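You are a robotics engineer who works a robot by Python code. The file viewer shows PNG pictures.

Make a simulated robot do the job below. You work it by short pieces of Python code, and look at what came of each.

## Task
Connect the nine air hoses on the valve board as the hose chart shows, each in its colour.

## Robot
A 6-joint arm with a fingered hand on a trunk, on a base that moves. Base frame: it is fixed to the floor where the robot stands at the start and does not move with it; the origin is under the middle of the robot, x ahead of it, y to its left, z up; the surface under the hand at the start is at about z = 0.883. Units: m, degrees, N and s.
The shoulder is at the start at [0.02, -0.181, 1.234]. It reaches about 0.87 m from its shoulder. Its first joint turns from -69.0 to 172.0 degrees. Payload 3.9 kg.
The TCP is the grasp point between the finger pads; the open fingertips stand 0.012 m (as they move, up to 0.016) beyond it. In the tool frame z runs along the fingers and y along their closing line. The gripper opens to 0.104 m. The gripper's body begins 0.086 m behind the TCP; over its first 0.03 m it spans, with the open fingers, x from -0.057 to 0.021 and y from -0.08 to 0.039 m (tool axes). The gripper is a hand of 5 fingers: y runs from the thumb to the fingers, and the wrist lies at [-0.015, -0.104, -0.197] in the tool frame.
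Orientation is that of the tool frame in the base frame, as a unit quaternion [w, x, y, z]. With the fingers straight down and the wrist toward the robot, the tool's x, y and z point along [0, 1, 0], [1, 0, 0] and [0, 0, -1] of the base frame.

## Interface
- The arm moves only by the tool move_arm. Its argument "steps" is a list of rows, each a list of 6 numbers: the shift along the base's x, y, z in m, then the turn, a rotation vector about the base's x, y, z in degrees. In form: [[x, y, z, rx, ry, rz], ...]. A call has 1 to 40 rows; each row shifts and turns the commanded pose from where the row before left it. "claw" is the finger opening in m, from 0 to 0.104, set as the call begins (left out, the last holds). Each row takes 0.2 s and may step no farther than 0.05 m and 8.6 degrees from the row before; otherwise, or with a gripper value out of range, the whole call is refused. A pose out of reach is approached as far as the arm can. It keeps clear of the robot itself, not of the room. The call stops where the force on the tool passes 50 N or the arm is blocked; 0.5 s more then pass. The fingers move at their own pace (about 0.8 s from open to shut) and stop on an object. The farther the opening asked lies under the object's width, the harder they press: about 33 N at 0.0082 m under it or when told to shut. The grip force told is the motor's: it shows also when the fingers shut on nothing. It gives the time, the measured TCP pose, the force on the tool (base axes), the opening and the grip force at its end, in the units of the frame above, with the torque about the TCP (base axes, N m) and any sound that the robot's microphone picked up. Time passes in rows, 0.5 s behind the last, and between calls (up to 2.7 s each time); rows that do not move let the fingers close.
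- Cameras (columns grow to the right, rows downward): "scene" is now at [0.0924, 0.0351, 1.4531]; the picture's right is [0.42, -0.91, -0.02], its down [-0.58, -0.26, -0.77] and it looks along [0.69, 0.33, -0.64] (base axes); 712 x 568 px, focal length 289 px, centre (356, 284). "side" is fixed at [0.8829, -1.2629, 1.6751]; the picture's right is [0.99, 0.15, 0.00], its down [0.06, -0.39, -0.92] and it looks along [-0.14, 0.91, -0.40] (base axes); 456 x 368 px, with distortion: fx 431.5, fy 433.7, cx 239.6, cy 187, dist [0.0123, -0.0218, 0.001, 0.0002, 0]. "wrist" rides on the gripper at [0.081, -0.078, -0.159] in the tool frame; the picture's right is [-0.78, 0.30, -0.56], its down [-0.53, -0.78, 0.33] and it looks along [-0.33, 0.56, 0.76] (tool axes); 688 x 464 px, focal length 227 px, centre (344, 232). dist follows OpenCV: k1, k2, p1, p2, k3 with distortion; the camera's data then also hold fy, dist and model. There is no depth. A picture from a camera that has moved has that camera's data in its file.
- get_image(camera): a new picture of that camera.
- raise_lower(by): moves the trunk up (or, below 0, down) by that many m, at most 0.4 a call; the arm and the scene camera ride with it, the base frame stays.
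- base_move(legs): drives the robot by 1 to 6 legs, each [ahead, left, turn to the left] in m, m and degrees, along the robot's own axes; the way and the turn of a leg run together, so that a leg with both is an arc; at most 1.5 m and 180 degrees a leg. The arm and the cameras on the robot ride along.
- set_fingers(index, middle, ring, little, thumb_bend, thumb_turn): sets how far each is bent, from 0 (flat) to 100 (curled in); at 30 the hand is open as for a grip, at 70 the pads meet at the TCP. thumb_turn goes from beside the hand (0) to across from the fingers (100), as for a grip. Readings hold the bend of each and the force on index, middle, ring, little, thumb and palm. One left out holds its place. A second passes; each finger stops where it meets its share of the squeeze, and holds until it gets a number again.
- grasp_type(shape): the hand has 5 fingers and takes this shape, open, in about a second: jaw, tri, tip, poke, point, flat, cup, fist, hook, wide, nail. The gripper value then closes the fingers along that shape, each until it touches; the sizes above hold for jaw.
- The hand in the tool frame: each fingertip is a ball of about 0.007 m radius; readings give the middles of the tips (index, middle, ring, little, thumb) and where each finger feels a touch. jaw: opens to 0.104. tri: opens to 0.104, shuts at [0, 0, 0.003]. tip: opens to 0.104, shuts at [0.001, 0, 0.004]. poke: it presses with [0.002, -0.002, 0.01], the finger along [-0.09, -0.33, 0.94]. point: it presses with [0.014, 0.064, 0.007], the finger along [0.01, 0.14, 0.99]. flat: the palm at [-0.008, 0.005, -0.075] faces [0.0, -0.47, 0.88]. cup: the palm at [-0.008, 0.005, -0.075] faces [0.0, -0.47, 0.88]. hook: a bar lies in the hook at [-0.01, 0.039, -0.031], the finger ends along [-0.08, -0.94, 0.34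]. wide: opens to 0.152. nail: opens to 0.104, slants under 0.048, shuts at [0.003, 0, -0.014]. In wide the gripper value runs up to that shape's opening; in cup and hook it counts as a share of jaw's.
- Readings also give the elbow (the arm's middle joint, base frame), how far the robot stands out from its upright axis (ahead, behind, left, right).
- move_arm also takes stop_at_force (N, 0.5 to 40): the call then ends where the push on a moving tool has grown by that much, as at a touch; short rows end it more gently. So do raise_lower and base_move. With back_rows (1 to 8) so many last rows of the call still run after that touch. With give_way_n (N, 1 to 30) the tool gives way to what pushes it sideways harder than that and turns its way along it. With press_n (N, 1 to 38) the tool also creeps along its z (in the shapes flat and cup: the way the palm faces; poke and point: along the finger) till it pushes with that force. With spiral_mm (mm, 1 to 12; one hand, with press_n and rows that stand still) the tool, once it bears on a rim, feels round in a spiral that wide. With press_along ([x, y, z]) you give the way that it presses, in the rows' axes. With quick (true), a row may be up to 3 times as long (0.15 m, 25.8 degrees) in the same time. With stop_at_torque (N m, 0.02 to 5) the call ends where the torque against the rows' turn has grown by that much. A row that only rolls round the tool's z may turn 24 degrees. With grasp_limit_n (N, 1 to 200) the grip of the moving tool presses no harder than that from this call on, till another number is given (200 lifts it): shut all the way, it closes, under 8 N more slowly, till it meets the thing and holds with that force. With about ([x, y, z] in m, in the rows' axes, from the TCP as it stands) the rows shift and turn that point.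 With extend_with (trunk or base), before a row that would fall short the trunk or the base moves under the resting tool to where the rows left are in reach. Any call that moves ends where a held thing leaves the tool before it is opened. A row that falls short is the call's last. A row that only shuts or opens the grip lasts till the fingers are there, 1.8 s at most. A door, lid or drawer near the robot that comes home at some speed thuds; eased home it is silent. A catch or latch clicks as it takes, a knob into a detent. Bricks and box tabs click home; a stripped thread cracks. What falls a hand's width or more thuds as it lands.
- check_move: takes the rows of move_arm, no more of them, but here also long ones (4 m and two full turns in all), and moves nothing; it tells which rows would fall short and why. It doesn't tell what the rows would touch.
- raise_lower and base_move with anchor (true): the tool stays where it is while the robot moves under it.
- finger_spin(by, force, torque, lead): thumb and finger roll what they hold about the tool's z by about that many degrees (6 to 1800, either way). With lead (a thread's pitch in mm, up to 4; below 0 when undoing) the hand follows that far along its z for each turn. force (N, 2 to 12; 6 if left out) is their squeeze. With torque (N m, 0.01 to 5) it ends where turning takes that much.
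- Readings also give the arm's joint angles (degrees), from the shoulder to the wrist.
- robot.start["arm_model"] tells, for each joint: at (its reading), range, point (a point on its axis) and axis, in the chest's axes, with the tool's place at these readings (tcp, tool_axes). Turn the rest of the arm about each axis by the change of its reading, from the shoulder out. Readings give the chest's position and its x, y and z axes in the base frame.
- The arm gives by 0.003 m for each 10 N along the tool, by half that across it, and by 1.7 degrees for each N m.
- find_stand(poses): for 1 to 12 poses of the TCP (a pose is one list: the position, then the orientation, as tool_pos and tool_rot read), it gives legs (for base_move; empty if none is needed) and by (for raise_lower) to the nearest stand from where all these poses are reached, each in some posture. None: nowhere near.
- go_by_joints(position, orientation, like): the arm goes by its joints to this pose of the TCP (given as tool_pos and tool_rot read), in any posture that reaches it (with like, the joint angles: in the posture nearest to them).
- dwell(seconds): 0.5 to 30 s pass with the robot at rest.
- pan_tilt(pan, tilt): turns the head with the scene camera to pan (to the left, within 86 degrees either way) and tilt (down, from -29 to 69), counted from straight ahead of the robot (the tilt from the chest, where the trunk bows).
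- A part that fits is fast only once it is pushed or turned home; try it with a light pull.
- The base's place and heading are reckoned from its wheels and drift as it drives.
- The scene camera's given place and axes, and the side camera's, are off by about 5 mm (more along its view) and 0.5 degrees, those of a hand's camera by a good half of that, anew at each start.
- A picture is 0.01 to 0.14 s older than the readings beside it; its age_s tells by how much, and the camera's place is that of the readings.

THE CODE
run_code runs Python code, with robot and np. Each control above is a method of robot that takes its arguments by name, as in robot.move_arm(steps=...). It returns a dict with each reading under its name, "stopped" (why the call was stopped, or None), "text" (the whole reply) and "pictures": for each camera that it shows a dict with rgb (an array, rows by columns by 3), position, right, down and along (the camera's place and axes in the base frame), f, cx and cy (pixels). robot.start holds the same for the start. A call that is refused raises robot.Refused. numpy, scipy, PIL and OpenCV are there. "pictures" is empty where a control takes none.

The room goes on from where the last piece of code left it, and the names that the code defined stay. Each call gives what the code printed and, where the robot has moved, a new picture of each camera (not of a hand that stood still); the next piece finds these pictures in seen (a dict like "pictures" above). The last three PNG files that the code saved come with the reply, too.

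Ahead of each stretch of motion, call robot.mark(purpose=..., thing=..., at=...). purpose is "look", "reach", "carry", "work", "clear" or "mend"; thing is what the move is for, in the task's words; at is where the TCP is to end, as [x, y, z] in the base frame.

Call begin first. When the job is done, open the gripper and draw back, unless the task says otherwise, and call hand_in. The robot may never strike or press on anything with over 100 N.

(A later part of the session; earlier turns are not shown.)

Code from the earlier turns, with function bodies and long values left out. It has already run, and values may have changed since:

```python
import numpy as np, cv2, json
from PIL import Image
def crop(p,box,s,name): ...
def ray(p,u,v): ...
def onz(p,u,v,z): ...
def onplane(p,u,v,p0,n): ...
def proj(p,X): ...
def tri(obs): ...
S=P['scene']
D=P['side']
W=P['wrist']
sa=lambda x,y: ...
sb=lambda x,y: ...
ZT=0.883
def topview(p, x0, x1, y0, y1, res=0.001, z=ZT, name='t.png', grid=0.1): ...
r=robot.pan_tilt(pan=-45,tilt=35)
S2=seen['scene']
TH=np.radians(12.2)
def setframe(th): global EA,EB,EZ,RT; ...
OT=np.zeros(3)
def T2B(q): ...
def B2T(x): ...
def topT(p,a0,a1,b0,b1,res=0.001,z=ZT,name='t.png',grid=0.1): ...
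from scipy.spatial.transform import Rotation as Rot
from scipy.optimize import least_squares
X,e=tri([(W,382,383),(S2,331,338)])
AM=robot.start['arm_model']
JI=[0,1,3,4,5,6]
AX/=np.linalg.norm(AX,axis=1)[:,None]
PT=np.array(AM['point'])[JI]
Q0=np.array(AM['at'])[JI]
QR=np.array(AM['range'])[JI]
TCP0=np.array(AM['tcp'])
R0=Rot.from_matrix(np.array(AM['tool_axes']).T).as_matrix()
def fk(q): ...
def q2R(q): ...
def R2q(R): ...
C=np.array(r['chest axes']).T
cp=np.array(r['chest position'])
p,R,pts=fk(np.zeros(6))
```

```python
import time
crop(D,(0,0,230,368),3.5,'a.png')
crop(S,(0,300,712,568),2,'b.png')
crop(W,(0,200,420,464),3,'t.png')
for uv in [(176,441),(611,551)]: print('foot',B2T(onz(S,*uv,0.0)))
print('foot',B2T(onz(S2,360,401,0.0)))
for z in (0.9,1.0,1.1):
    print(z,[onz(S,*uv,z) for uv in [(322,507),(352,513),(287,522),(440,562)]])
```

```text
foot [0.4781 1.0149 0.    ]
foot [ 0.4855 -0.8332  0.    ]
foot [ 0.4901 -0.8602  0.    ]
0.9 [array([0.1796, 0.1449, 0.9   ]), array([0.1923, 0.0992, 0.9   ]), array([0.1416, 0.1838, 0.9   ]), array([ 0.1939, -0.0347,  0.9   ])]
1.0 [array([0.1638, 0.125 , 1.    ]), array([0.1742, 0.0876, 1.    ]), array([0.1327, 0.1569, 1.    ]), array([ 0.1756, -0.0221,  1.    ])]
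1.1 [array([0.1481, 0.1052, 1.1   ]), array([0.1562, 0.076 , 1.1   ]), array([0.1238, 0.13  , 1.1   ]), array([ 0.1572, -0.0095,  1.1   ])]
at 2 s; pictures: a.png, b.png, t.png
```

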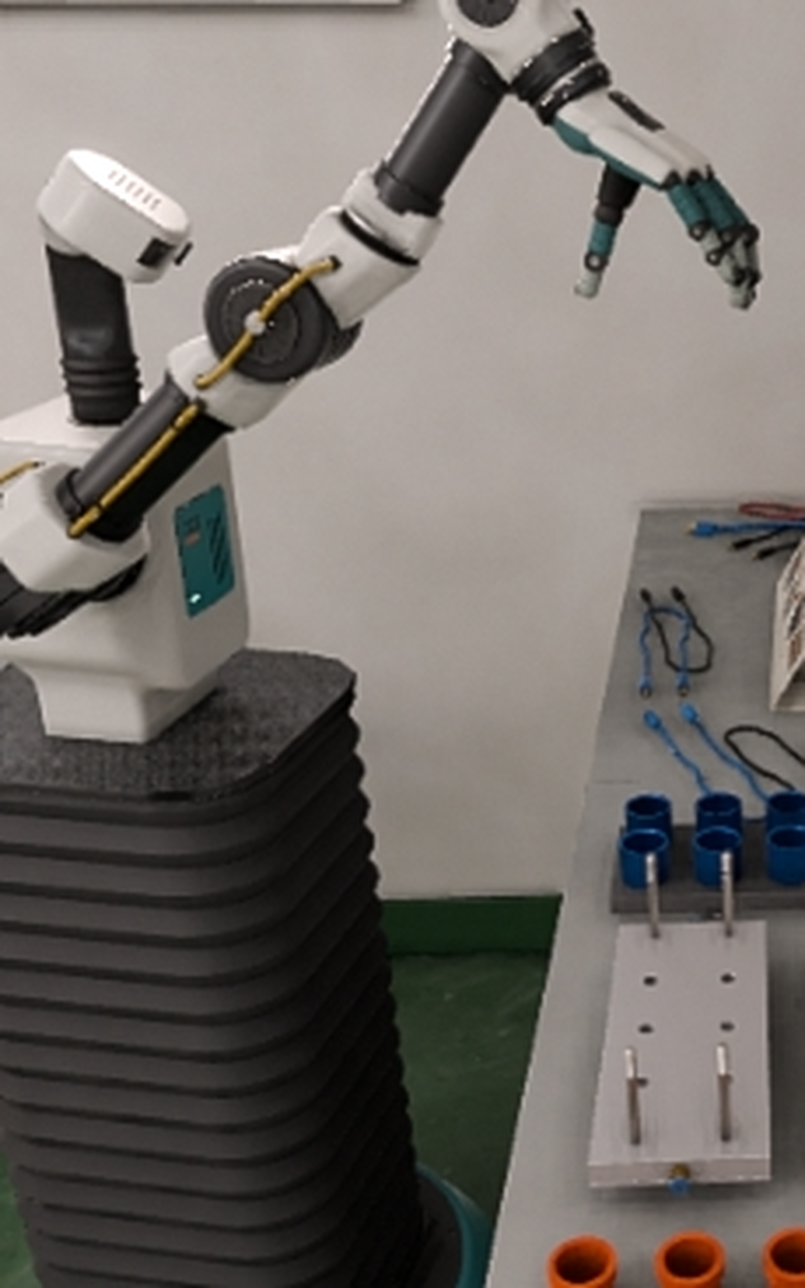

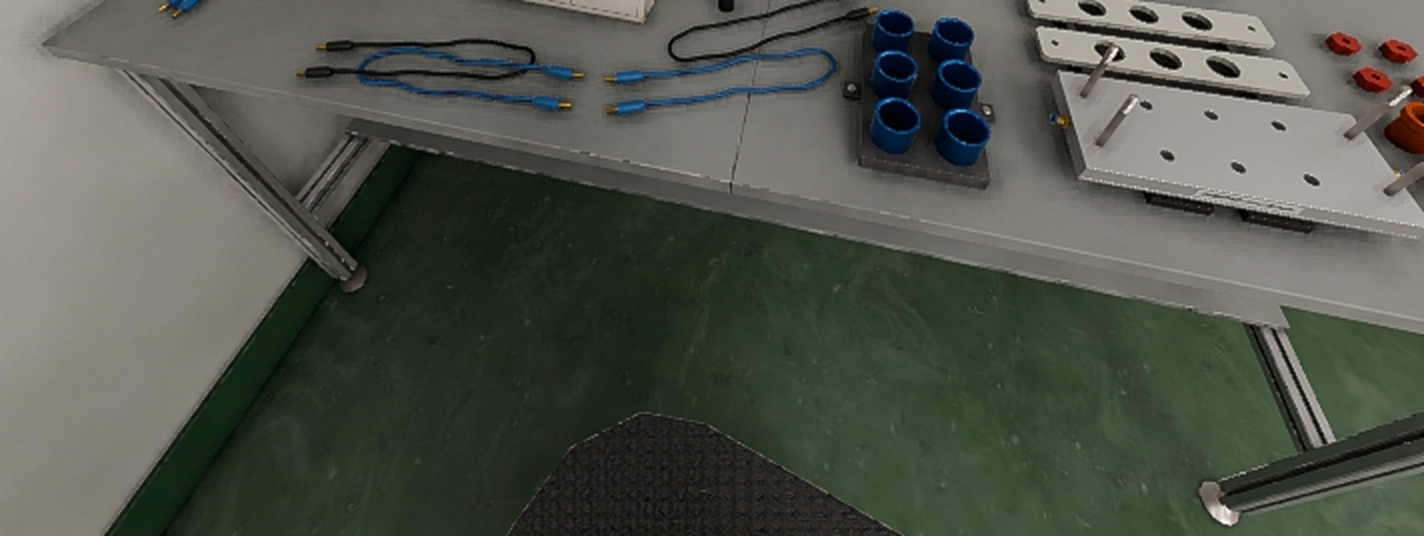

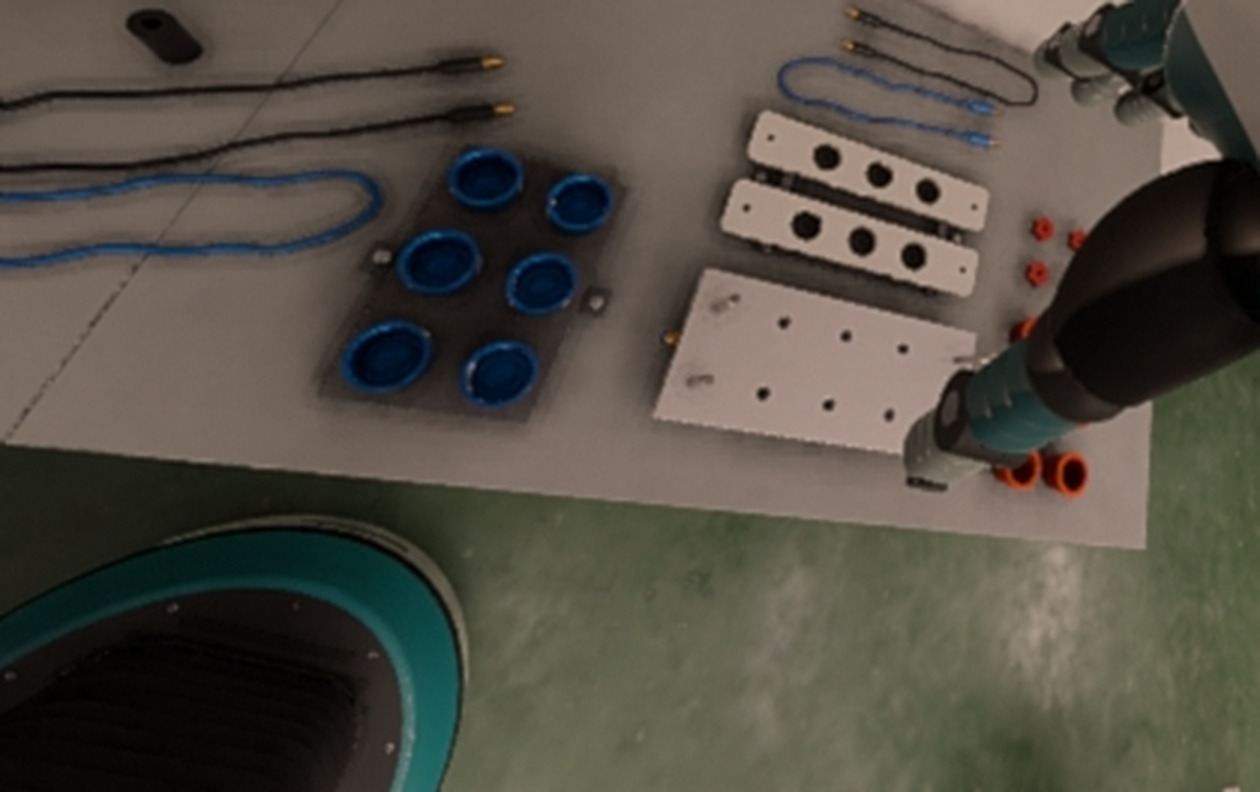

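```python
st=dict(r)
def upd(r,show=True):
    global st
    st=dict(r)
    if show:
        print('t',r['time_s'],'stop',r['stopped'],'T',B2T(r['tool_pos']),'F',np.array(r['wrist_force'])@RT,'M',np.array(r['torque'])@RT,'gap',r['finger_gap'],'gf',r['grip_force'],'ff',r['finger forces'],'q',r['joint angles'])
        ex={k:v for k,v in r.items() if k not in robot.start and k!='pictures'}
        if ex: print(ex)
    return r
def Rz(d): return Rot.from_euler('z',d,degrees=True).as_matrix()
def Rv(ax,d): return Rot.from_rotvec(np.array(ax,float)/np.linalg.norm(ax)*np.radians(d)).as_matrix()
BOW=np.array(r['chest axes']).T
def chest_at(a,b,hd,z=1.2348):
    # chest pose in table frame for a stand (a,b,heading rel. table)
    Rb=Rz(hd); return np.array([a,b,0])+Rb@np.array([-0.0197,-0.0032,z]),Rb@BOW
def chest_now():
    return B2T(st['chest position']),RT.T@np.array(st['chest axes']).T
def qnow(): return np.array(st['joint angles'])[JI]
def ik(pT,RTt,ch,q0=None,multi=False):
    cp,C=ch; p=C.T@(np.array(pT)-cp);R=C.T@RTt
    def f(q):
        a,b,_=fk(q);return np.r_[(a-p)*5,Rot.from_matrix(b@R.T).as_rotvec()]
    seeds=[q0] if q0 is not None else []
    if multi or q0 is None:
        seeds+= [np.array([50,10,60,j4,j5,j6]) for j4 in(-120,-40,40,120) for j5 in(-70,70) for j6 in(-100,0,100)]
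    sols=[]
    for s in seeds:
        o=least_squares(f,np.clip(s,QR[:,0]+.01,QR[:,1]-.01),bounds=(QR[:,0],QR[:,1]),max_nfev=60)
        e=np.linalg.norm(o.fun)
        if not multi and q0 is not None: return o.x,e,fk(o.x)[2]@C.T+cp
        if e<2e-3 and not any(np.abs(o.x-s2[0]).max()<2 for s2 in sols): sols.append((o.x,e,fk(o.x)[2]@C.T+cp))
    return sols
def Rtool(): return RT.T@q2R(st['tool_rot'])
def ptool(): return B2T(st['tool_pos'])
def Rcard(psi,chi,yaw=0):
    s,c=np.sin(np.radians(psi)),np.cos(np.radians(psi))
    y=np.array([c,0,-s]);z=np.array([-s,0,-c]);x=np.cross(y,z)
    return Rz(yaw)@Rv(y,chi)@np.stack([x,y,z],1)
print(Rcard(15,20))
for hd in (0,20,35,50):
  for b in (0.45,0.55):
    q,e,pts=ik([0.772,0.441,1.125],Rcard(15,10),chest_at(0.11,b,hd),qnow());print('card',hd,b,q.round(),round(e,3),pts[2],pts[4])
for hd in (20,35,50,70):
  for b in (-0.75,-0.85,-0.95):
    q,e,pts=ik([0.935,-0.82,1.125],Rcard(15,10),chest_at(0.11,b,hd),qnow());print('park',hd,b,q.round(),round(e,3),pts[2],pts[4])
```

```text
[[ 0.0885  0.9659 -0.2432]
 [ 0.9397  0.      0.342 ]
 [ 0.3304 -0.2588 -0.9077]]
card 0 0.45 [ 81. -19.  43.  -3. -98.  21.] 0.0 [0.4414 0.3734 1.2028] [0.7207 0.3919 1.3372]
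card 0 0.55 [  78.   -9.   51.    3. -104.   14.] 0.0 [0.4522 0.4193 1.1827] [0.7207 0.3919 1.3372]
card 20 0.45 [  69.    2.   72.    2. -115.   24.] 0.002 [0.49   0.3792 1.1291] [0.7209 0.3921 1.337 ]
card 20 0.55 [  65.   16.   78.   14. -115.   21.] 0.076 [0.499  0.4007 1.1148] [0.7252 0.3903 1.3296]
card 35 0.45 [  53.   31.   95.   28. -115.   39.] 0.155 [0.5218 0.3082 1.0765] [0.7162 0.3683 1.315 ]
card 35 0.55 [  46.   50.   99.   47. -115.   44.] 0.047 [0.5134 0.2988 1.1034] [0.7146 0.3824 1.331 ]
card 50 0.45 [ 20.  86. 108.  75. -92.  70.] 0.0 [0.5367 0.1609 1.2237] [0.7207 0.3919 1.3372]
card 50 0.55 [  24.   88.   94.   79. -101.   55.] 0.222 [0.5356 0.2589 1.2332] [0.7716 0.4301 1.3564]
park 20 -0.75 [ 95.  11.  12.   3. -72.  15.] 0.213 [ 0.5141 -0.8616  1.2797] [ 0.822  -0.8731  1.3218]
park 20 -0.85 [ 94.   3.  11.  -0. -69.  23.] 0.262 [ 0.5036 -0.9163  1.2774] [ 0.8101 -0.8845  1.3171]
park 20 -0.95 [ 94.  -5.  10.  -4. -64.  32.] 0.357 [ 0.4882 -0.9753  1.2729] [ 0.7879 -0.9029  1.3082]
park 35 -0.75 [ 96.  27.  12.   3. -79.  12.] 0.075 [ 0.5551 -0.8471  1.2848] [ 0.8617 -0.8699  1.3322]
park 35 -0.85 [ 96.  19.  11.   0. -76.  21.] 0.112 [ 0.5453 -0.8986  1.2835] [ 0.8518 -0.875   1.3292]
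park 35 -0.95 [ 95.  11.  10.  -3. -71.  30.] 0.198 [ 0.5297 -0.9544  1.2798] [ 0.8298 -0.8873  1.3219]
park 50 -0.75 [ 83.  47.  34.  13. -94.  13.] 0.0 [ 0.5931 -0.8366  1.2281] [ 0.8837 -0.8691  1.3372]
park 50 -0.85 [ 90.  37.  24.   4. -89.  19.] 0.0 [ 0.5843 -0.8778  1.2528] [ 0.8837 -0.8691  1.3372]
park 50 -0.95 [ 96.  28.  11.  -3. -78.  27.] 0.059 [ 0.5655 -0.9299  1.2854] [ 0.8672 -0.8741  1.3329]
park 70 -0.75 [120.  69.   2. -17. -84.   2.] 0.094 [ 0.6088 -0.8146  1.317 ] [ 0.9113 -0.8725  1.342 ]
park 70 -0.85 [ 29.  86.  61.  66. -90.  42.] 0.012 [ 0.6105 -0.9736  1.2275] [ 0.8869 -0.8677  1.3383]
park 70 -0.95 [ 71.  57.  46.  19. -99.  30.] 0.0 [ 0.6099 -0.924   1.1966] [ 0.8837 -0.8691  1.3372]
at 2 s; pictures: none, as the robot has not moved
```

```python
def base_T():
    x,y,h=st['robot x, y, heading'];p=B2T([x,y,0]);return p[0],p[1],h-np.degrees(TH)
def leg_to(a,b,hd,frm=None):
    a0,b0,h0=base_T() if frm is None else frm
    d=Rz(-h0)[:2,:2]@np.array([a-a0,b-b0]);t=np.radians(hd-h0)
    if abs(t)>1e-4:
        V=np.array([[np.sin(t),-(1-np.cos(t))],[1-np.cos(t),np.sin(t)]])/t;d=np.linalg.solve(V,d)
    return [float(d[0]),float(d[1]),float(hd-h0)]
def mark(purpose,thing,atT): robot.mark(purpose=purpose,thing=thing,at=[round(float(v),4) for v in T2B(atT)])
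mark('reach','card in front of the valve board',[0.772,0.441,1.125])
upd(robot.pan_tilt(pan=0,tilt=38),False)
upd(robot.raise_lower(by=0.08))
lg=leg_to(0.10,0.47,5);print(lg)
r=upd(robot.base_move(legs=[lg]));print(base_T());print(r['text'])
```

```text
t 4.9 stop None T [ 0.5341 -0.2852  1.5631] F [-0.1479 -0.6842 -0.2   ] M [-0.0063 -0.0293  0.01  ] gap 0.1036 gf 0.0 ff [0.0, 0.0, 0.2, 0.1, 0.0, 0.1] q [128.0, -5.7, 0.0, 12.7, 0.1, -103.0, 5.8]
[0.06755112500899206, 0.47619199976716253, 17.299999999999997]
t 8.4 stop None T [0.6914 0.3438 1.5632] F [ 0.0555 -0.2166  0.    ] M [-0.0077  0.0119  0.01  ] gap 0.1036 gf 0.0 ff [0.1, 0.0, 0.1, 0.1, 0.0, 0.0] q [128.5, -5.7, 0.0, 12.3, 0.1, -102.6, 5.8]
(np.float64(0.09367480559536279), np.float64(0.45692339707731205), np.float64(5.0))
time_s: 8.4
tool_pos: [0.6031, 0.4821, 1.5632]
tool_rot: [0.003, 0.592, 0.806, 0.007]
wrist_force: [0.1, -0.2, 0.0]
torque: [-0.01, 0.01, 0.01]
finger_gap: 0.1036
grip_force: 0.0
shape: jaw
bend: [30.0, 30.0, 30.0, 30.0, 30.0, 97.0]
finger forces: [0.1, 0.0, 0.1, 0.1, 0.0, 0.0]
fingertips: [[0.0063, 0.0575, 0.0026], [-0.011, 0.0588, 0.0046], [-0.0279, 0.0591, 0.0005], [-0.0424, 0.0572, -0.0189], [0.0007, -0.0589, 0.0028]]
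joint angles: [128.5, -5.7, 0.0, 12.3, 0.1, -102.6, 5.8]
elbow: [0.2818, 0.3969, 1.5415]
trunk travel left (down, up): [-0.419, 0.038]
robot x, y, heading: [-0.005, 0.4664, 17.2]
stands out: [0.656, 0.284, 0.284, 0.285]
chest position: [-0.0266, 0.4556, 1.3161]
chest axes: [[0.9541, 0.2995, -0.0063], [-0.2995, 0.9541, 0.0014], [0.0065, 0.0006, 1.0]]
head pan, tilt: [-0.1, 38.0]
at 8 s; pictures: scene, wrist, side
```

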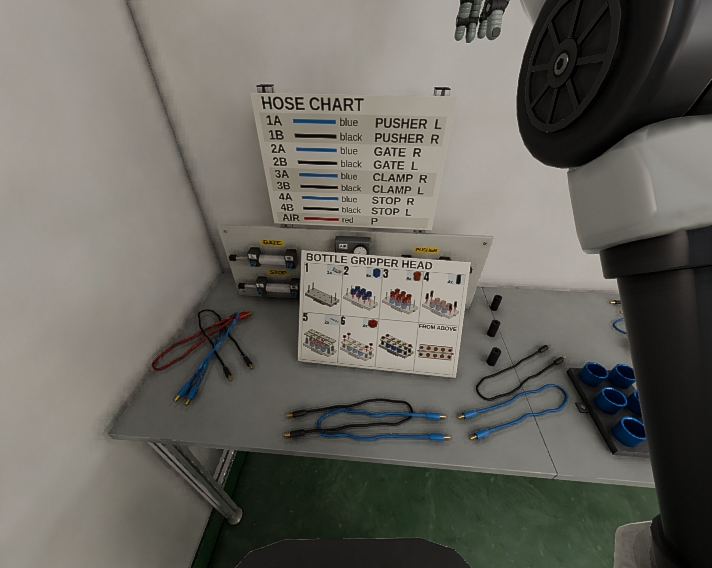

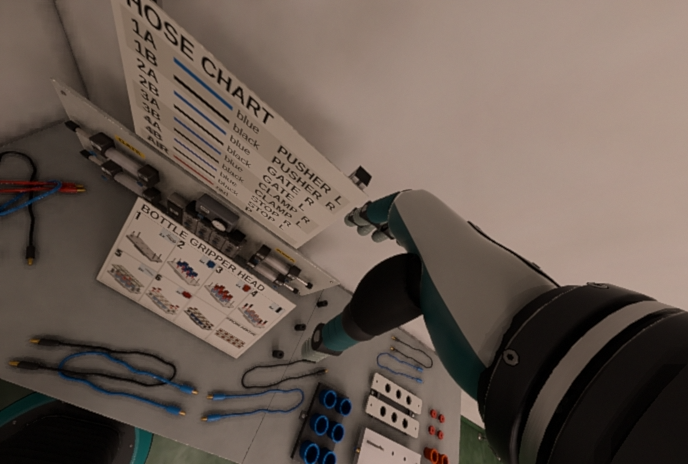

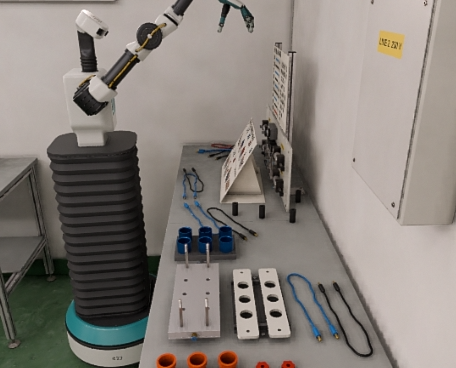

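```python
S3=seen['scene'];W3=seen['wrist'];D3=seen['side']
for uv in [(35,158),(0,190),(0,157)]: print(B2T(onz(D3,*uv,0.883)))
for uv in [(50,277),(14,345)]: print(B2T(onz(D3,*uv,0.0)))
mark('look','free place for the card',ptool())
r=upd(robot.pan_tilt(pan=86,tilt=45),False)
crop(D3,(0,130,160,368),4,'a.png')
```

```text
[-0.3708  0.8583  0.883 ]
[-0.3713  0.4315  0.883 ]
[-0.5678  0.8876  0.883 ]
[-0.4973  1.0269  0.    ]
[-0.4826  0.4174 -0.    ]
at 10 s; pictures: scene, wrist, side, a.png
```

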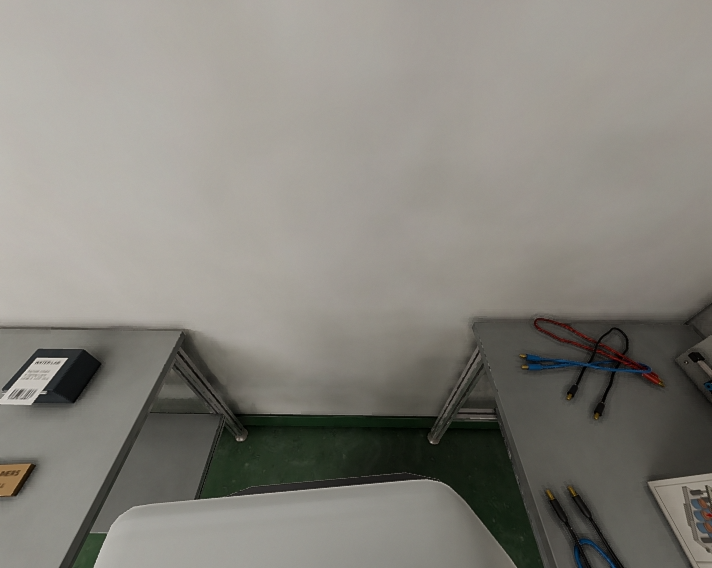

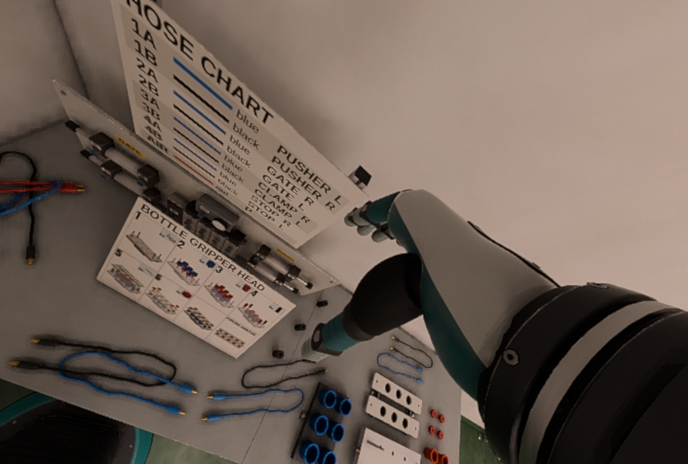

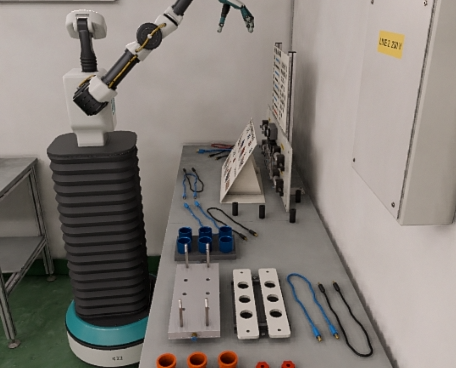

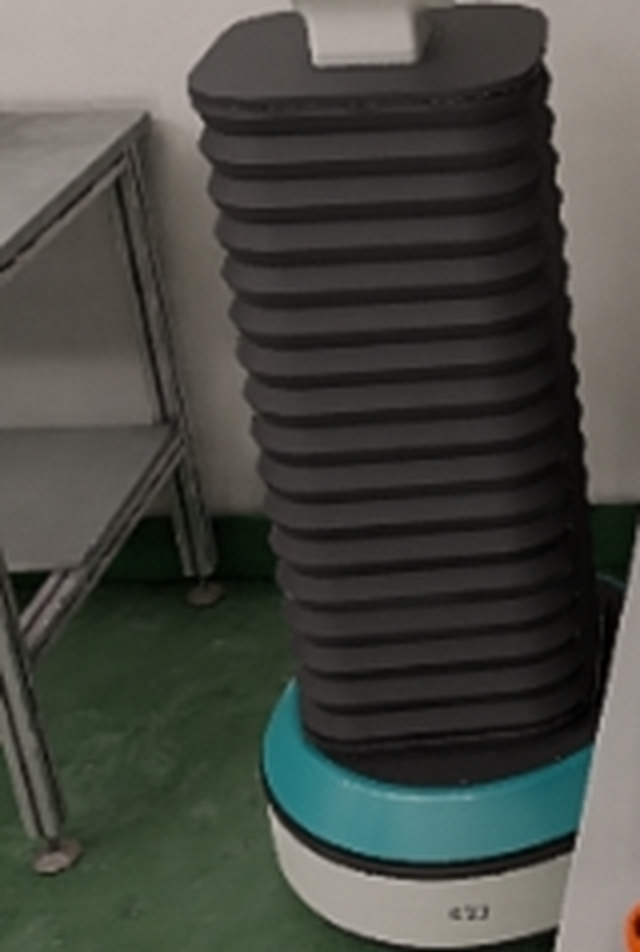

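```python
S4=seen['scene']
X,e=tri([(S4,184,330),(D3,36.5,158.5)]);print('corner',B2T(X),e)
X,e=tri([(S4,240,437),(D3,51,278.5)]);print('foot',B2T(X),e)
z2=float(tri([(S4,184,330),(D3,36.5,158.5)])[0][2])
topT(S4,-1.0,1.0,0.2,1.15,0.002,z=z2,name='t.png');
crop(S3,(140,220,600,460),3.4,'a.png');crop(W3,(0,60,400,440),3.5,'b.png')
```

```text
corner [-0.4441  1.0466  0.8149] [0.0015, 0.0015]
foot [-0.4872  0.9979  0.009 ] [0.007, 0.007]
at 10 s; pictures: t.png, a.png, b.png
```

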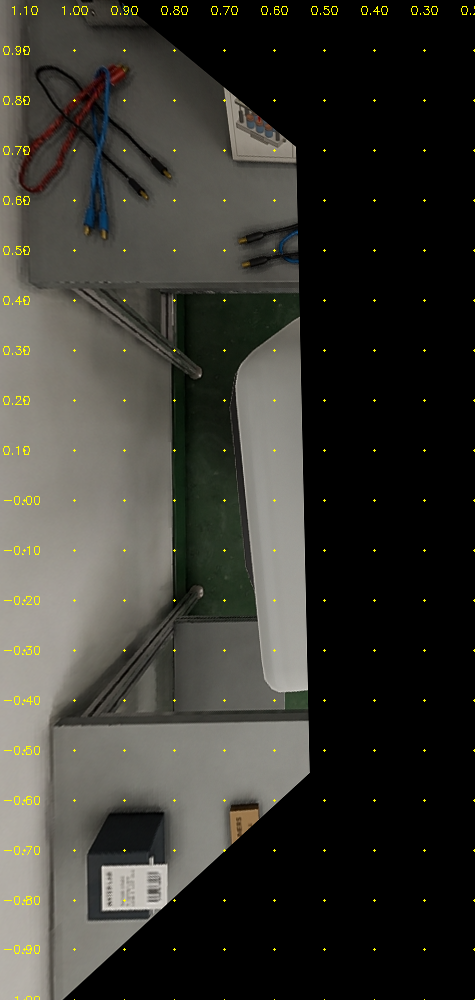

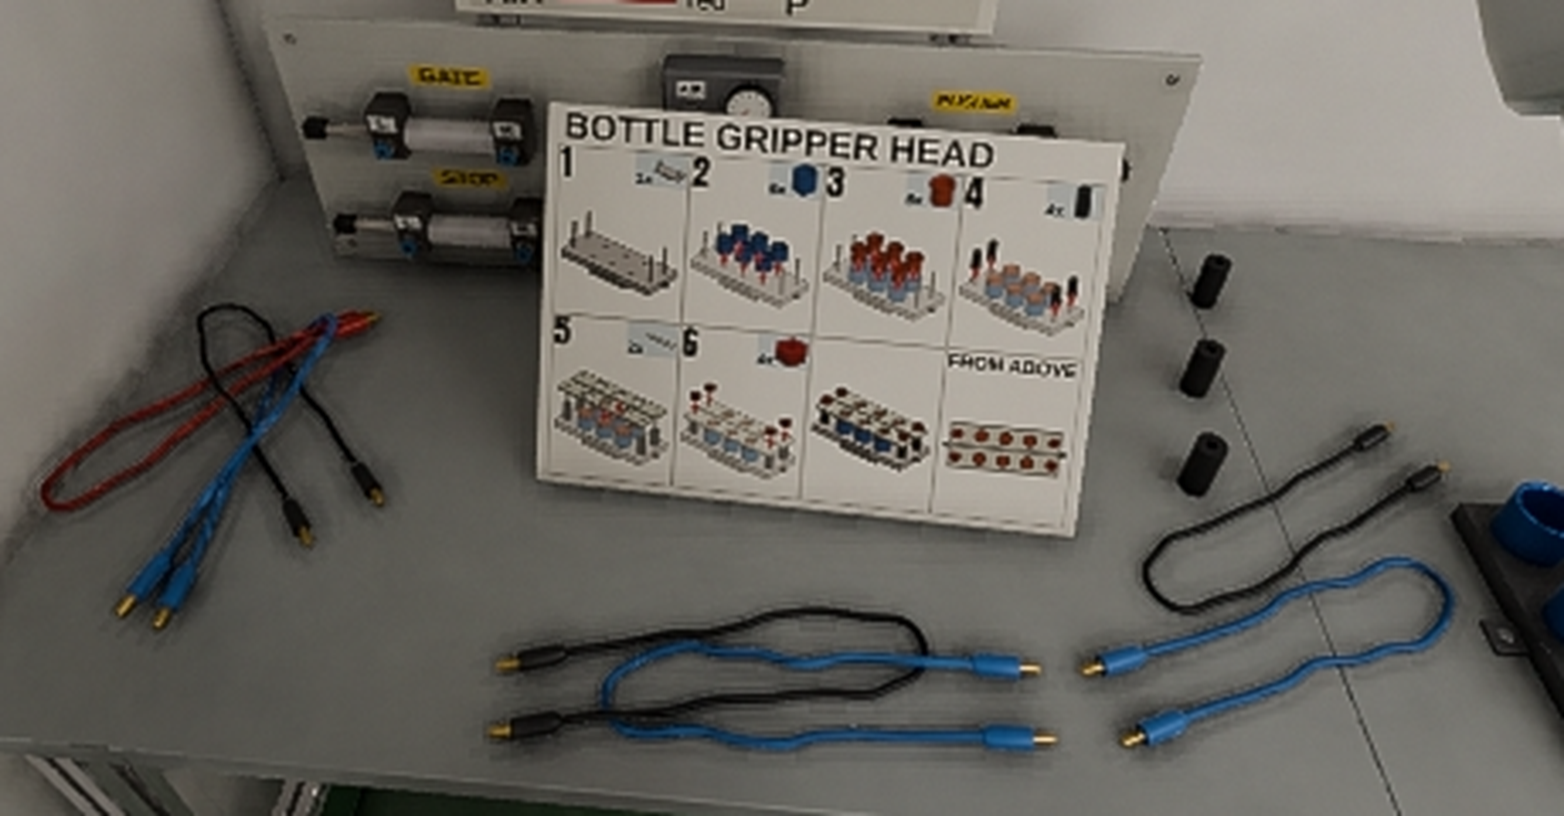

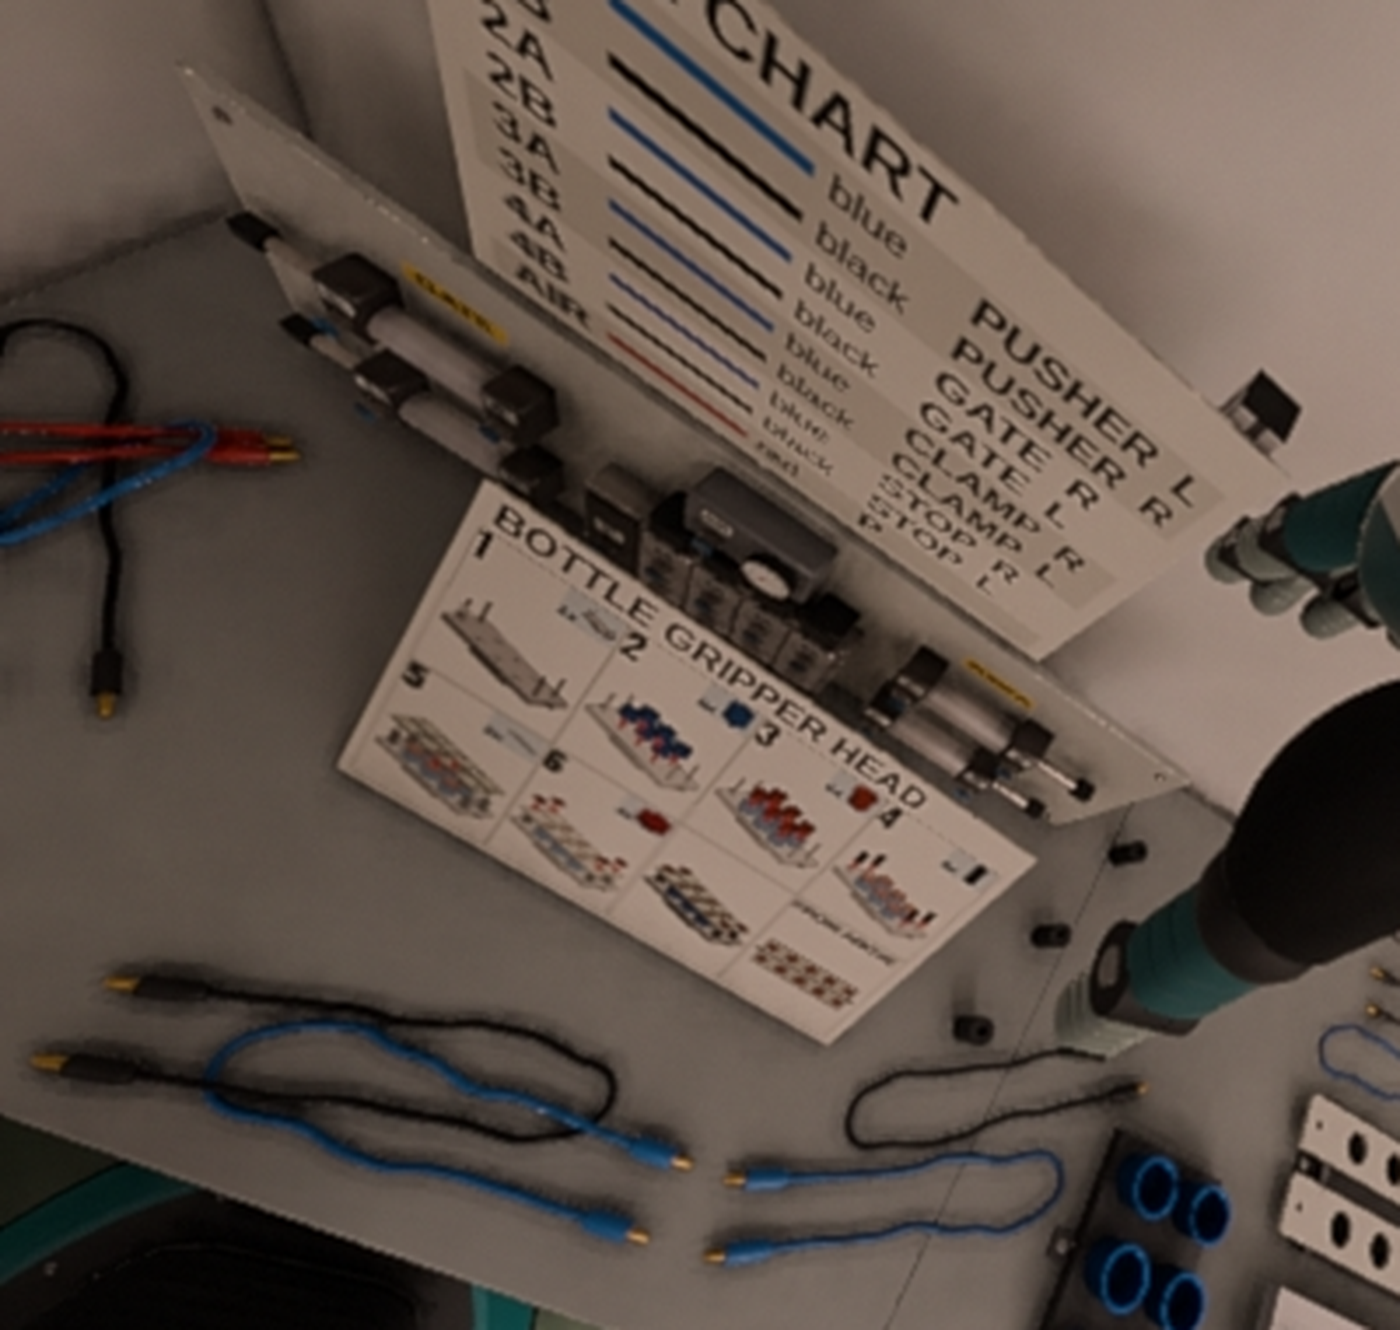

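```python
sa=lambda x,y:(S3,140+x/3.4-.5,220+y/3.4-.5); wb=lambda x,y:(W3,x/3.5-.5,60+y/3.5-.5)
cardpts={}
for n,o in dict(TL=[sa(550,102),wb(484,479)],TR=[sa(1124,144),wb(1037,859)],BL=[sa(537,479),wb(337,768)],BR=[sa(1074,537),wb(829,1045)],
   boardTL=[sa(265,19),wb(177,62)],boardTR=[sa(1201,57),wb(1190,776)],tipblue=[sa(1057,740),wb(647,1240)],tipblk=[sa(489,731),wb(33,1060)]).items():
    X,e=tri(o);print(n,B2T(X),e);cardpts[n]=B2T(X)
print(B2T(onz(*sa(537,479),ZT+.002)),B2T(onz(*sa(1074,537),ZT+.002)))
print(B2T(onz(*wb(337,768),ZT+.002)),B2T(onz(*wb(829,1045),ZT+.002)))
crop(D3,(205,110,305,215),9,'a.png')
```

```text
TL [0.7822 0.6494 1.1579] [0.0022, 0.0022]
TR [0.7687 0.24   1.1552] [0.0041, 0.0041]
BL [0.6344 0.6534 0.9102] [0.0027, 0.0027]
BR [0.6208 0.2478 0.9078] [0.0049, 0.0049]
boardTL [0.885  0.9146 1.1608] [0.0018, 0.0018]
boardTR [0.8912 0.1565 1.1599] [0.0038, 0.0038]
tipblue [0.4712 0.2868 0.9128] [0.0034, 0.0034]
tipblk [0.4456 0.6367 0.913 ] [0.0016, 0.0016]
[0.6531 0.664  0.885 ] [0.6368 0.2453 0.885 ]
[0.6355 0.6578 0.885 ] [0.6204 0.238  0.885 ]
at 10 s; pictures: a.png
```

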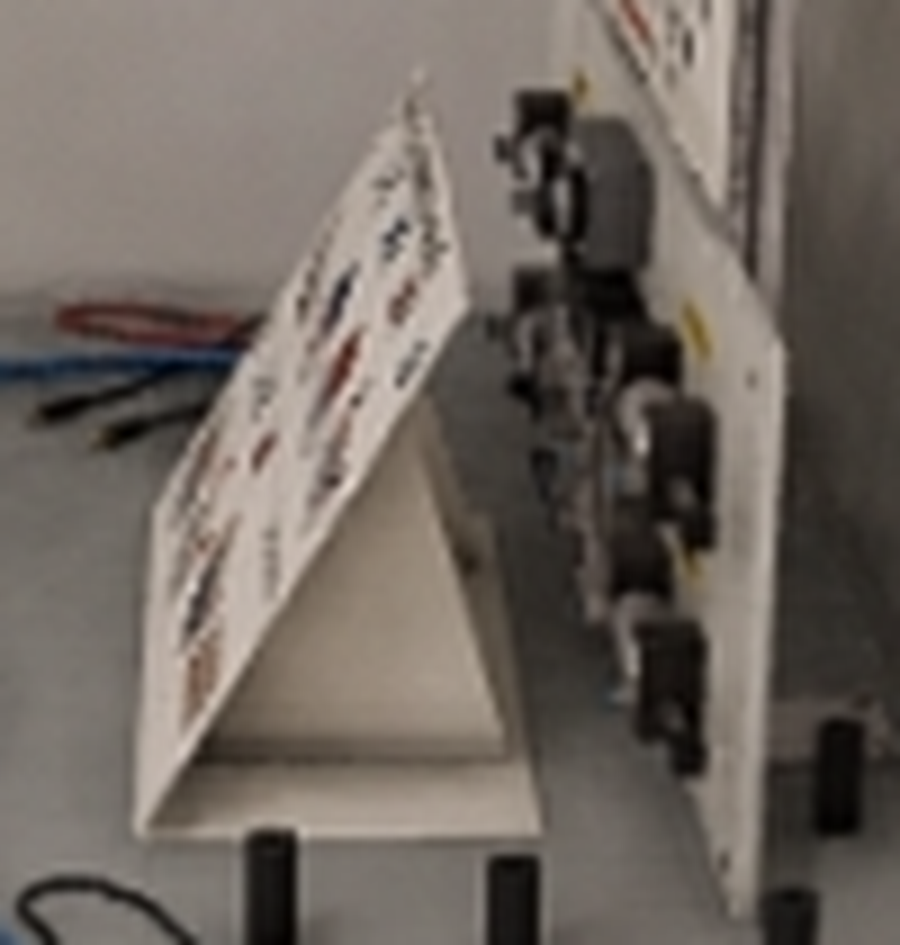

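```python
IM={}   # name -> (picture, camtype, stand)
OBS=[]  # (image, point, u, v, sigma)
def addim(n,p,cam,stand): IM[n]=(p,cam,stand)
def addobs(n,box,s,d,sig=0.5):
    for k,(x,y) in d.items(): OBS.append((n,k,box[0]+x/s,box[1]+y/s,sig))
addim('S',S,'scene',0);addim('W',W,'wrist',0);addim('D',D,'side',0);addim('S3',S3,'scene',1);addim('W3',W3,'wrist',1);addim('S4',S4,'scene',1)
addobs('S',(60,10),3,dict(cTL=(400,527),cTR=(818,568),cBL=(396,830),cBR=(786,903),cB=(844,782),bTL=(243,467),bTR=(943,520),bBR=(938,748),sTL=(263,487),sTR=(922,537),sBR=(921,736),hBR=(772,488),
  t1=(264,981),t2=(293,941),t3=(697,983),t4=(677,1028),t5=(727,989),t6=(728,1036),t7=(1111,852),t8=(1137,884),t9=(210,856),t10=(277,835),t11=(57,885),t12=(80,894),p1=(909,836),p2=(958,774),p3=(1011,717)))
addobs('S3',(140,220),3.4,dict(cTL=(550,102),cTR=(1124,144),cBL=(537,479),cBR=(1074,537),bTL=(265,19),bTR=(1201,57),sTL=(290,38),sTR=(1172,79),hBR=(993,32),
  t1=(488,731),t2=(497,665),t3=(1042,668),t4=(1057,740),t5=(1080,670),t6=(1120,742),t7=(1393,426),t8=(1449,465),t9=(309,545),t10=(380,504),t11=(118,613),t12=(158,627),p1=(1211,441),p2=(1210,348),p3=(1218,262)))
addobs('W3',(0,60),3.5,dict(cTL=(484,479),cTR=(1037,859),cBL=(337,768),cBR=(829,1045),bTL=(177,62),bTR=(1190,776),sTL=(222,115),sTR=(1161,776),hBR=(1040,660),
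  t1=(33,1060),t2=(106,983),t3=(690,1164),t4=(648,1240),t5=(725,1180),t6=(706,1258),t8=(1146,1087),t10=(105,716),p1=(980,1031),p2=(1060,937),p3=(1137,852)))
addobs('W',(0,0),3,dict(bTR=(237,178),bBR=(331,447),sTR=(197,190),sBR=(295,427),cB=(128,462),p1=(148,622),p2=(295,531),p3=(436,455),t7=(503,662),t8=(514,709),eS=(6,1040)))
addobs('D',(150,20),3.5,dict(cBR=(247,638),cB=(402,638),cTR=(374,432),cTL=(356,343),cBL=(252,515),bBR=(480,668),bTR=(492,447),p1=(298,642),p2=(391,651),p3=(499,664),t7=(374,754),t8=(339,770),eL=(113,438),eS=(62,712)),0.7)
addobs('S',(0,0),1,dict(eL=(21,323),eS=(365.5,396)),1);addobs('S3',(0,0),1,dict(eL=(108,434),eS=(555,477)),1);addobs('S4',(0,0),1,dict(eL=(472,322)),1.5)
ZP={**{'t%d'%i:(0.006,0.002) for i in range(1,13)},'eL':(0,.001),'eS':(0,.001),'cBL':(0.003,.002),'cBR':(0.003,.002),'cB':(0.003,.002),'bBR':(0,.003)}
CAL={c:np.zeros(6) for c in('scene','wrist','side')}
def cal(p,cam,d=None,sd=None):
    d=CAL[cam] if d is None else d
    Rc=np.stack([p['right'],p['down'],p['along']],1).astype(float);pos=np.array(p['position'],float)
    pos=pos+Rc@d[:3];Rc=Rc@Rot.from_rotvec(d[3:6]).as_matrix()
    if sd is not None:
        Q=Rot.from_rotvec([0,0,sd[2]]).as_matrix();pos=Q@pos+np.array([sd[0],sd[1],0]);Rc=Q@Rc
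    q=dict(p);q.update(position=pos,right=Rc[:,0],down=Rc[:,1],along=Rc[:,2]);return q
def BA(verbose=True):
    names=sorted({o[1] for o in OBS});names=[n for n in names if sum(o[1]==n for o in OBS)>1]
    obs=[o for o in OBS if o[1] in names];stands=sorted({v[2] for v in IM.values()}-{0});cams=['scene','wrist','side']
    X0=[tri([(IM[o[0]][0],o[2],o[3]) for o in obs if o[1]==n])[0] for n in names]
    x0=np.r_[np.zeros(18),np.zeros(3*len(stands)),0,np.ravel(X0)];k=18+3*len(stands)
    pr=np.r_[[.004,.004,.008]+[np.radians(.4)]*3,[.0025,.0025,.004]+[np.radians(.25)]*3,[.004,.004,.008]+[np.radians(.4)]*3,[.02,.02,.02]*len(stands),.003]
    def un(x):
        cs={c:x[6*i:6*i+6] for i,c in enumerate(cams)};sd={s:x[18+3*i:21+3*i] for i,s in enumerate(stands)}
        return cs,sd,x[k],dict(zip(names,x[k+1:].reshape(-1,3)))
    def f(x):
        cs,sd,dz,X=un(x);ims={n:cal(p,c,cs[c],sd.get(s)) for n,(p,c,s) in IM.items()}
        res=[(proj(ims[o[0]],X[o[1]])-o[2:4])/o[4] for o in obs]
        return np.r_[np.ravel(res),x[:k+1]/pr,[(X[n][2]-ZT-dz-h)/s for n,(h,s) in ZP.items() if n in X]]
    o=least_squares(f,x0,loss='soft_l1',x_scale=0.01);cs,sd,dz,X=un(o.x)
    res=o.fun[:2*len(obs)].reshape(-1,2)
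    if verbose:
        for c in cs: print(c,cs[c][:3]*1000,np.degrees(cs[c][3:]))
        print({s:(v[:2]*1000,np.degrees(v[2])) for s,v in sd.items()},'dz',dz,'rms',res.std())
        print([(ob[0],ob[1],r.round(1)) for ob,r in zip(obs,res) if np.abs(r).max()>2.2])
    return cs,sd,dz,X
cs,sd,dz,LX=BA()
for n in LX: print(n,B2T(LX[n]))
```

```text
scene [  0.1385   0.2772 -12.6305] [-0.8554  0.5146 -0.1723]
wrist [-0.4365  0.2183  0.0919] [-0.1931  0.0309 -0.2061]
side [-0.8122 -1.0167  1.1902] [-0.0096 -0.1702  0.0801]
{1: (array([-5.5615, -1.6227]), np.float64(-0.32170592842074197))} dz -0.00039023956086124033 rms 0.6875711716178099
[('S', 'eS', array([-0.1, -4.8]))]
bBR [0.8828 0.1351 0.8852]
bTL [0.8867 0.9127 1.147 ]
bTR [0.8893 0.1372 1.1476]
cB [0.8012 0.2223 0.8852]
cBL [0.6298 0.6485 0.8864]
cBR [0.6128 0.2297 0.886 ]
cTL [0.7817 0.6439 1.143 ]
cTR [0.7641 0.2244 1.1446]
eL [0.4083 1.0194 0.8826]
eS [0.4071 0.0675 0.8816]
hBR [0.8877 0.3044 1.1637]
p1 [0.6711 0.1265 0.9353]
p2 [0.7738 0.0968 0.9341]
p3 [0.8897 0.056  0.9322]
sBR [0.877  0.1536 0.904 ]
sTL [0.8846 0.8936 1.1287]
sTR [0.8819 0.1559 1.1301]
t1 [0.4352 0.6342 0.8882]
t10 [0.5973 0.7632 0.8875]
t11 [0.4926 0.9146 0.8887]
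t12 [0.4859 0.8814 0.8886]
t2 [0.4778 0.6398 0.889 ]
t3 [0.5063 0.2734 0.8888]
t4 [0.4592 0.2708 0.89  ]
t5 [0.5062 0.2463 0.8891]
t6 [0.4615 0.2291 0.889 ]
t7 [ 0.7406 -0.0588  0.8885]
t8 [ 0.7015 -0.0844  0.8884]
t9 [0.5565 0.8033 0.8885]
at 10 s; pictures: none, as the robot has not moved
```

```python
TH0=np.radians(12.2)
def set_drift(s):
    global TH,OT
    TH=TH0-s[2];setframe(TH);Q=Rot.from_rotvec([0,0,s[2]]).as_matrix();OT=-Q.T@np.array([s[0],s[1],0])
RT0=Rz(12.2)
LT={n:LX[n]@RT0 for n in LX}
CAL.update(cs);set_drift(np.zeros(3))
Dc=cal(D3,'side');dd=lambda x,y:(Dc,205+x/9,110+y/9)
rb=B2T(onz(*dd(503,757),0.886));print(rb,B2T(onz(*dd(190,760),0.886)))
for uv in [(503,745),(425,430),(420,400)]: print(B2T(onplane(*dd(*uv),T2B(rb),EB)))
set_drift(sd[1])
def interp(p0,R0,way,vmax=0.04,wmax=7.5,ease=True):
    # way: list of (p,R); smooth path through them -> poses per row
    Ps=[np.array(p0,float)]+[np.array(w[0],float) for w in way];Rs=[R0]+[w[1] for w in way]
    dp=[];dr=[]
    for i in range(len(way)):
        rv=Rot.from_matrix(Rs[i+1]@Rs[i].T).as_rotvec();vm=way[i][2] if len(way[i])>2 else vmax
        n=max(np.linalg.norm(Ps[i+1]-Ps[i])/vm,np.degrees(np.linalg.norm(rv))/wmax,0.05);m=max(1,int(round(n*20)))
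        for k in range(1,m+1):
            dp.append(Ps[i]+(Ps[i+1]-Ps[i])*k/m);dr.append(Rot.from_rotvec(rv*k/m).as_matrix()@Rs[i])
    w=15 if ease else 1
    dp=[Ps[0]]*(2*w)+dp+[Ps[-1]]*(2*w);dr=[Rs[0]]*(2*w)+dr+[Rs[-1]]*(2*w)
    L=len(dp)-2*w;n=int(np.ceil(L/20));out=[]
    for k in range(1,n+1):
        c=w+int(round(L*k/n));sl=slice(c-w,c+w) 
        out.append((np.mean(dp[sl],0),Rot.from_matrix(dr[sl]).mean().as_matrix()))
    out[-1]=(Ps[-1],Rs[-1]);return out
def rows_of(poses,p0,R0):
    rows=[]
    for p,R in poses:
        rows.append([float(v) for v in np.r_[RT@(p-p0),RT@np.degrees(Rot.from_matrix(R@R0.T).as_rotvec())]]);p0,R0=p,R
    return rows
def simulate(poses,ch=None,q=None,verbose=True):
    ch=ch or chest_now();q=qnow() if q is None else q;Q=[];E=[];EL=[];WR=[]
    for p,R in poses:
        q,e,pts=ik(p,R,ch,q);Q.append(q);E.append(e);EL.append(pts[2]);WR.append(pts[4])
    Q=np.array(Q);EL=np.array(EL);WR=np.array(WR)
    if verbose: print('rows',len(poses),'err',round(max(E),3),'qmin',Q.min(0).round(),'qmax',Q.max(0).round(),'qend',Q[-1].round(),'step',np.abs(np.diff(Q,axis=0)).max().round() if len(Q)>1 else 0,'elbow minz',EL[:,2].min().round(3),'wrist max a,b',WR[:,0].max().round(3),WR[:,1].max().round(3))
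    return Q,E
def plan(way,**k):
    poses=interp(ptool(),Rtool(),way,**k);simulate(poses);rows=rows_of(poses,ptool(),Rtool());return rows
def go(way,vmax=0.04,wmax=7.5,ease=True,dry=False,show=True,**kw):
    rows=plan(way,vmax=vmax,wmax=wmax,ease=ease)
    if dry:
        print(robot.check_move(steps=rows[:40])['text']);return
    while len(rows)>40:
        r=upd(robot.move_arm(steps=rows[:40],**kw),show);rows=rows[40:]
        if r['stopped']: return r
    return upd(robot.move_arm(steps=rows,**kw),show)
Rg=Rcard(18,0,-2.4);pg=np.array([0.763,0.440,1.124])
pre=pg-Rg[:,2]*0.07
go([(pre,Rg)],dry=True)
```

```text
[0.7942 0.3055 0.886 ] [0.6409 0.3122 0.886 ]
[0.7941 0.3055 0.8924]
[0.7543 0.3055 1.0561]
[0.7518 0.3055 1.0711]
rows 12 err 0.035 qmin [  90.  -14.    9.   -7. -113.    6.] qmax [123.  -6.  42.  -0. -83.  21.] qend [ 94. -14.   9.  -6. -83.  21.] step 11.0 elbow minz 1.345 wrist max a,b 0.736 0.423
would fall short: row 11, 12 (row 11: the arm is stretched; short by 0.012 m and 1.0 degrees; no clear posture reaches the last pose from here; it does with the base 0.071 m ahead and 0.071 to the left; it does with the tool turned by [12.0, -9.0, -3.0] degrees about the base axes; with extend_with the robot looks for a place from which the rows are in reach)
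fingertips at the last pose, as now bent (base frame): [[0.726, 0.616, 1.172], [0.73, 0.599, 1.17], [0.734, 0.582, 1.174], [0.741, 0.568, 1.193], [0.618, 0.59, 1.209]]
at 10 s; pictures: scene, wrist, side
```

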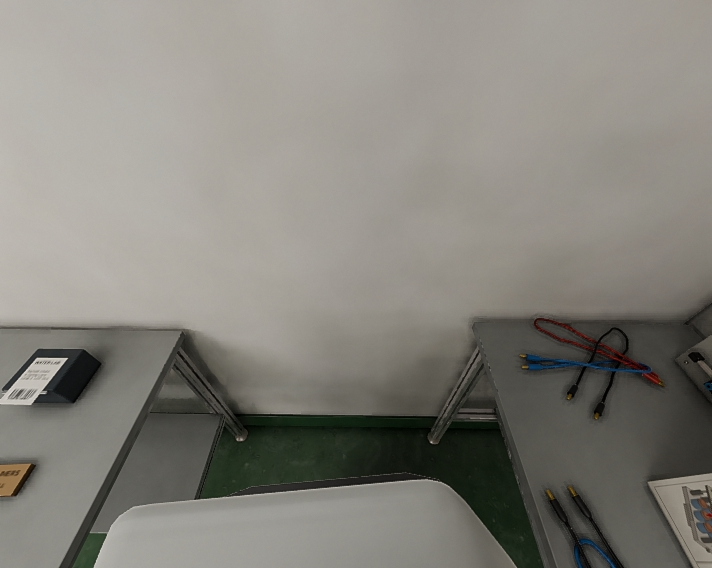

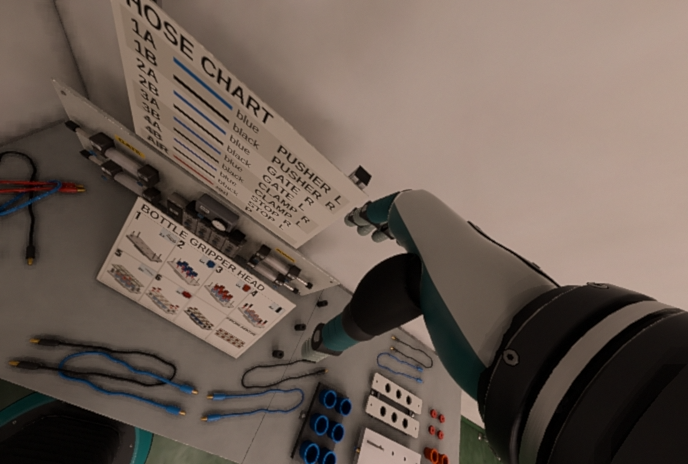

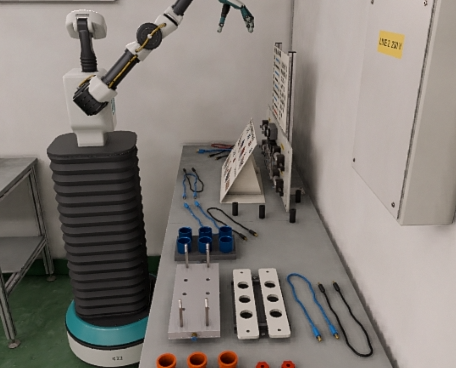

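```python
Rg=Rcard(14,18,-2.4);pg=np.array([0.763,0.441,1.126])
pre=pg-Rg[:,2]*0.05
rows=plan([(pre,Rg)]);c=robot.check_move(steps=rows);print(c['text'])
if 'short' not in c['text']:
    mark('reach','card in front of the valve board',pg)
    upd(robot.pan_tilt(pan=0,tilt=38),False)
    r=upd(robot.move_arm(steps=rows,claw=0.05));print(r['fingertips'],r['chest position'])
```

```text
rows 12 err 0.011 qmin [  71.   -9.   25.   -0. -115.    7.] qmax [121.  -6.  59.   5. -97.  25.] qend [ 71.  -9.  52.   5. -97.  25.] step 12.0 elbow minz 1.239 wrist max a,b 0.714 0.352
would fall short: row 3 (row 3: joint 5 at its end (1 is at the shoulder); short by 0.01 m and 1.0 degrees; another posture of the arm reaches the last pose; with extend_with the robot looks for a place from which the rows are in reach)
fingertips at the last pose, as now bent (base frame): [[0.72, 0.601, 1.159], [0.723, 0.585, 1.153], [0.725, 0.568, 1.151], [0.73, 0.548, 1.165], [0.609, 0.575, 1.186]]
at 10 s; pictures: scene, wrist, side
```

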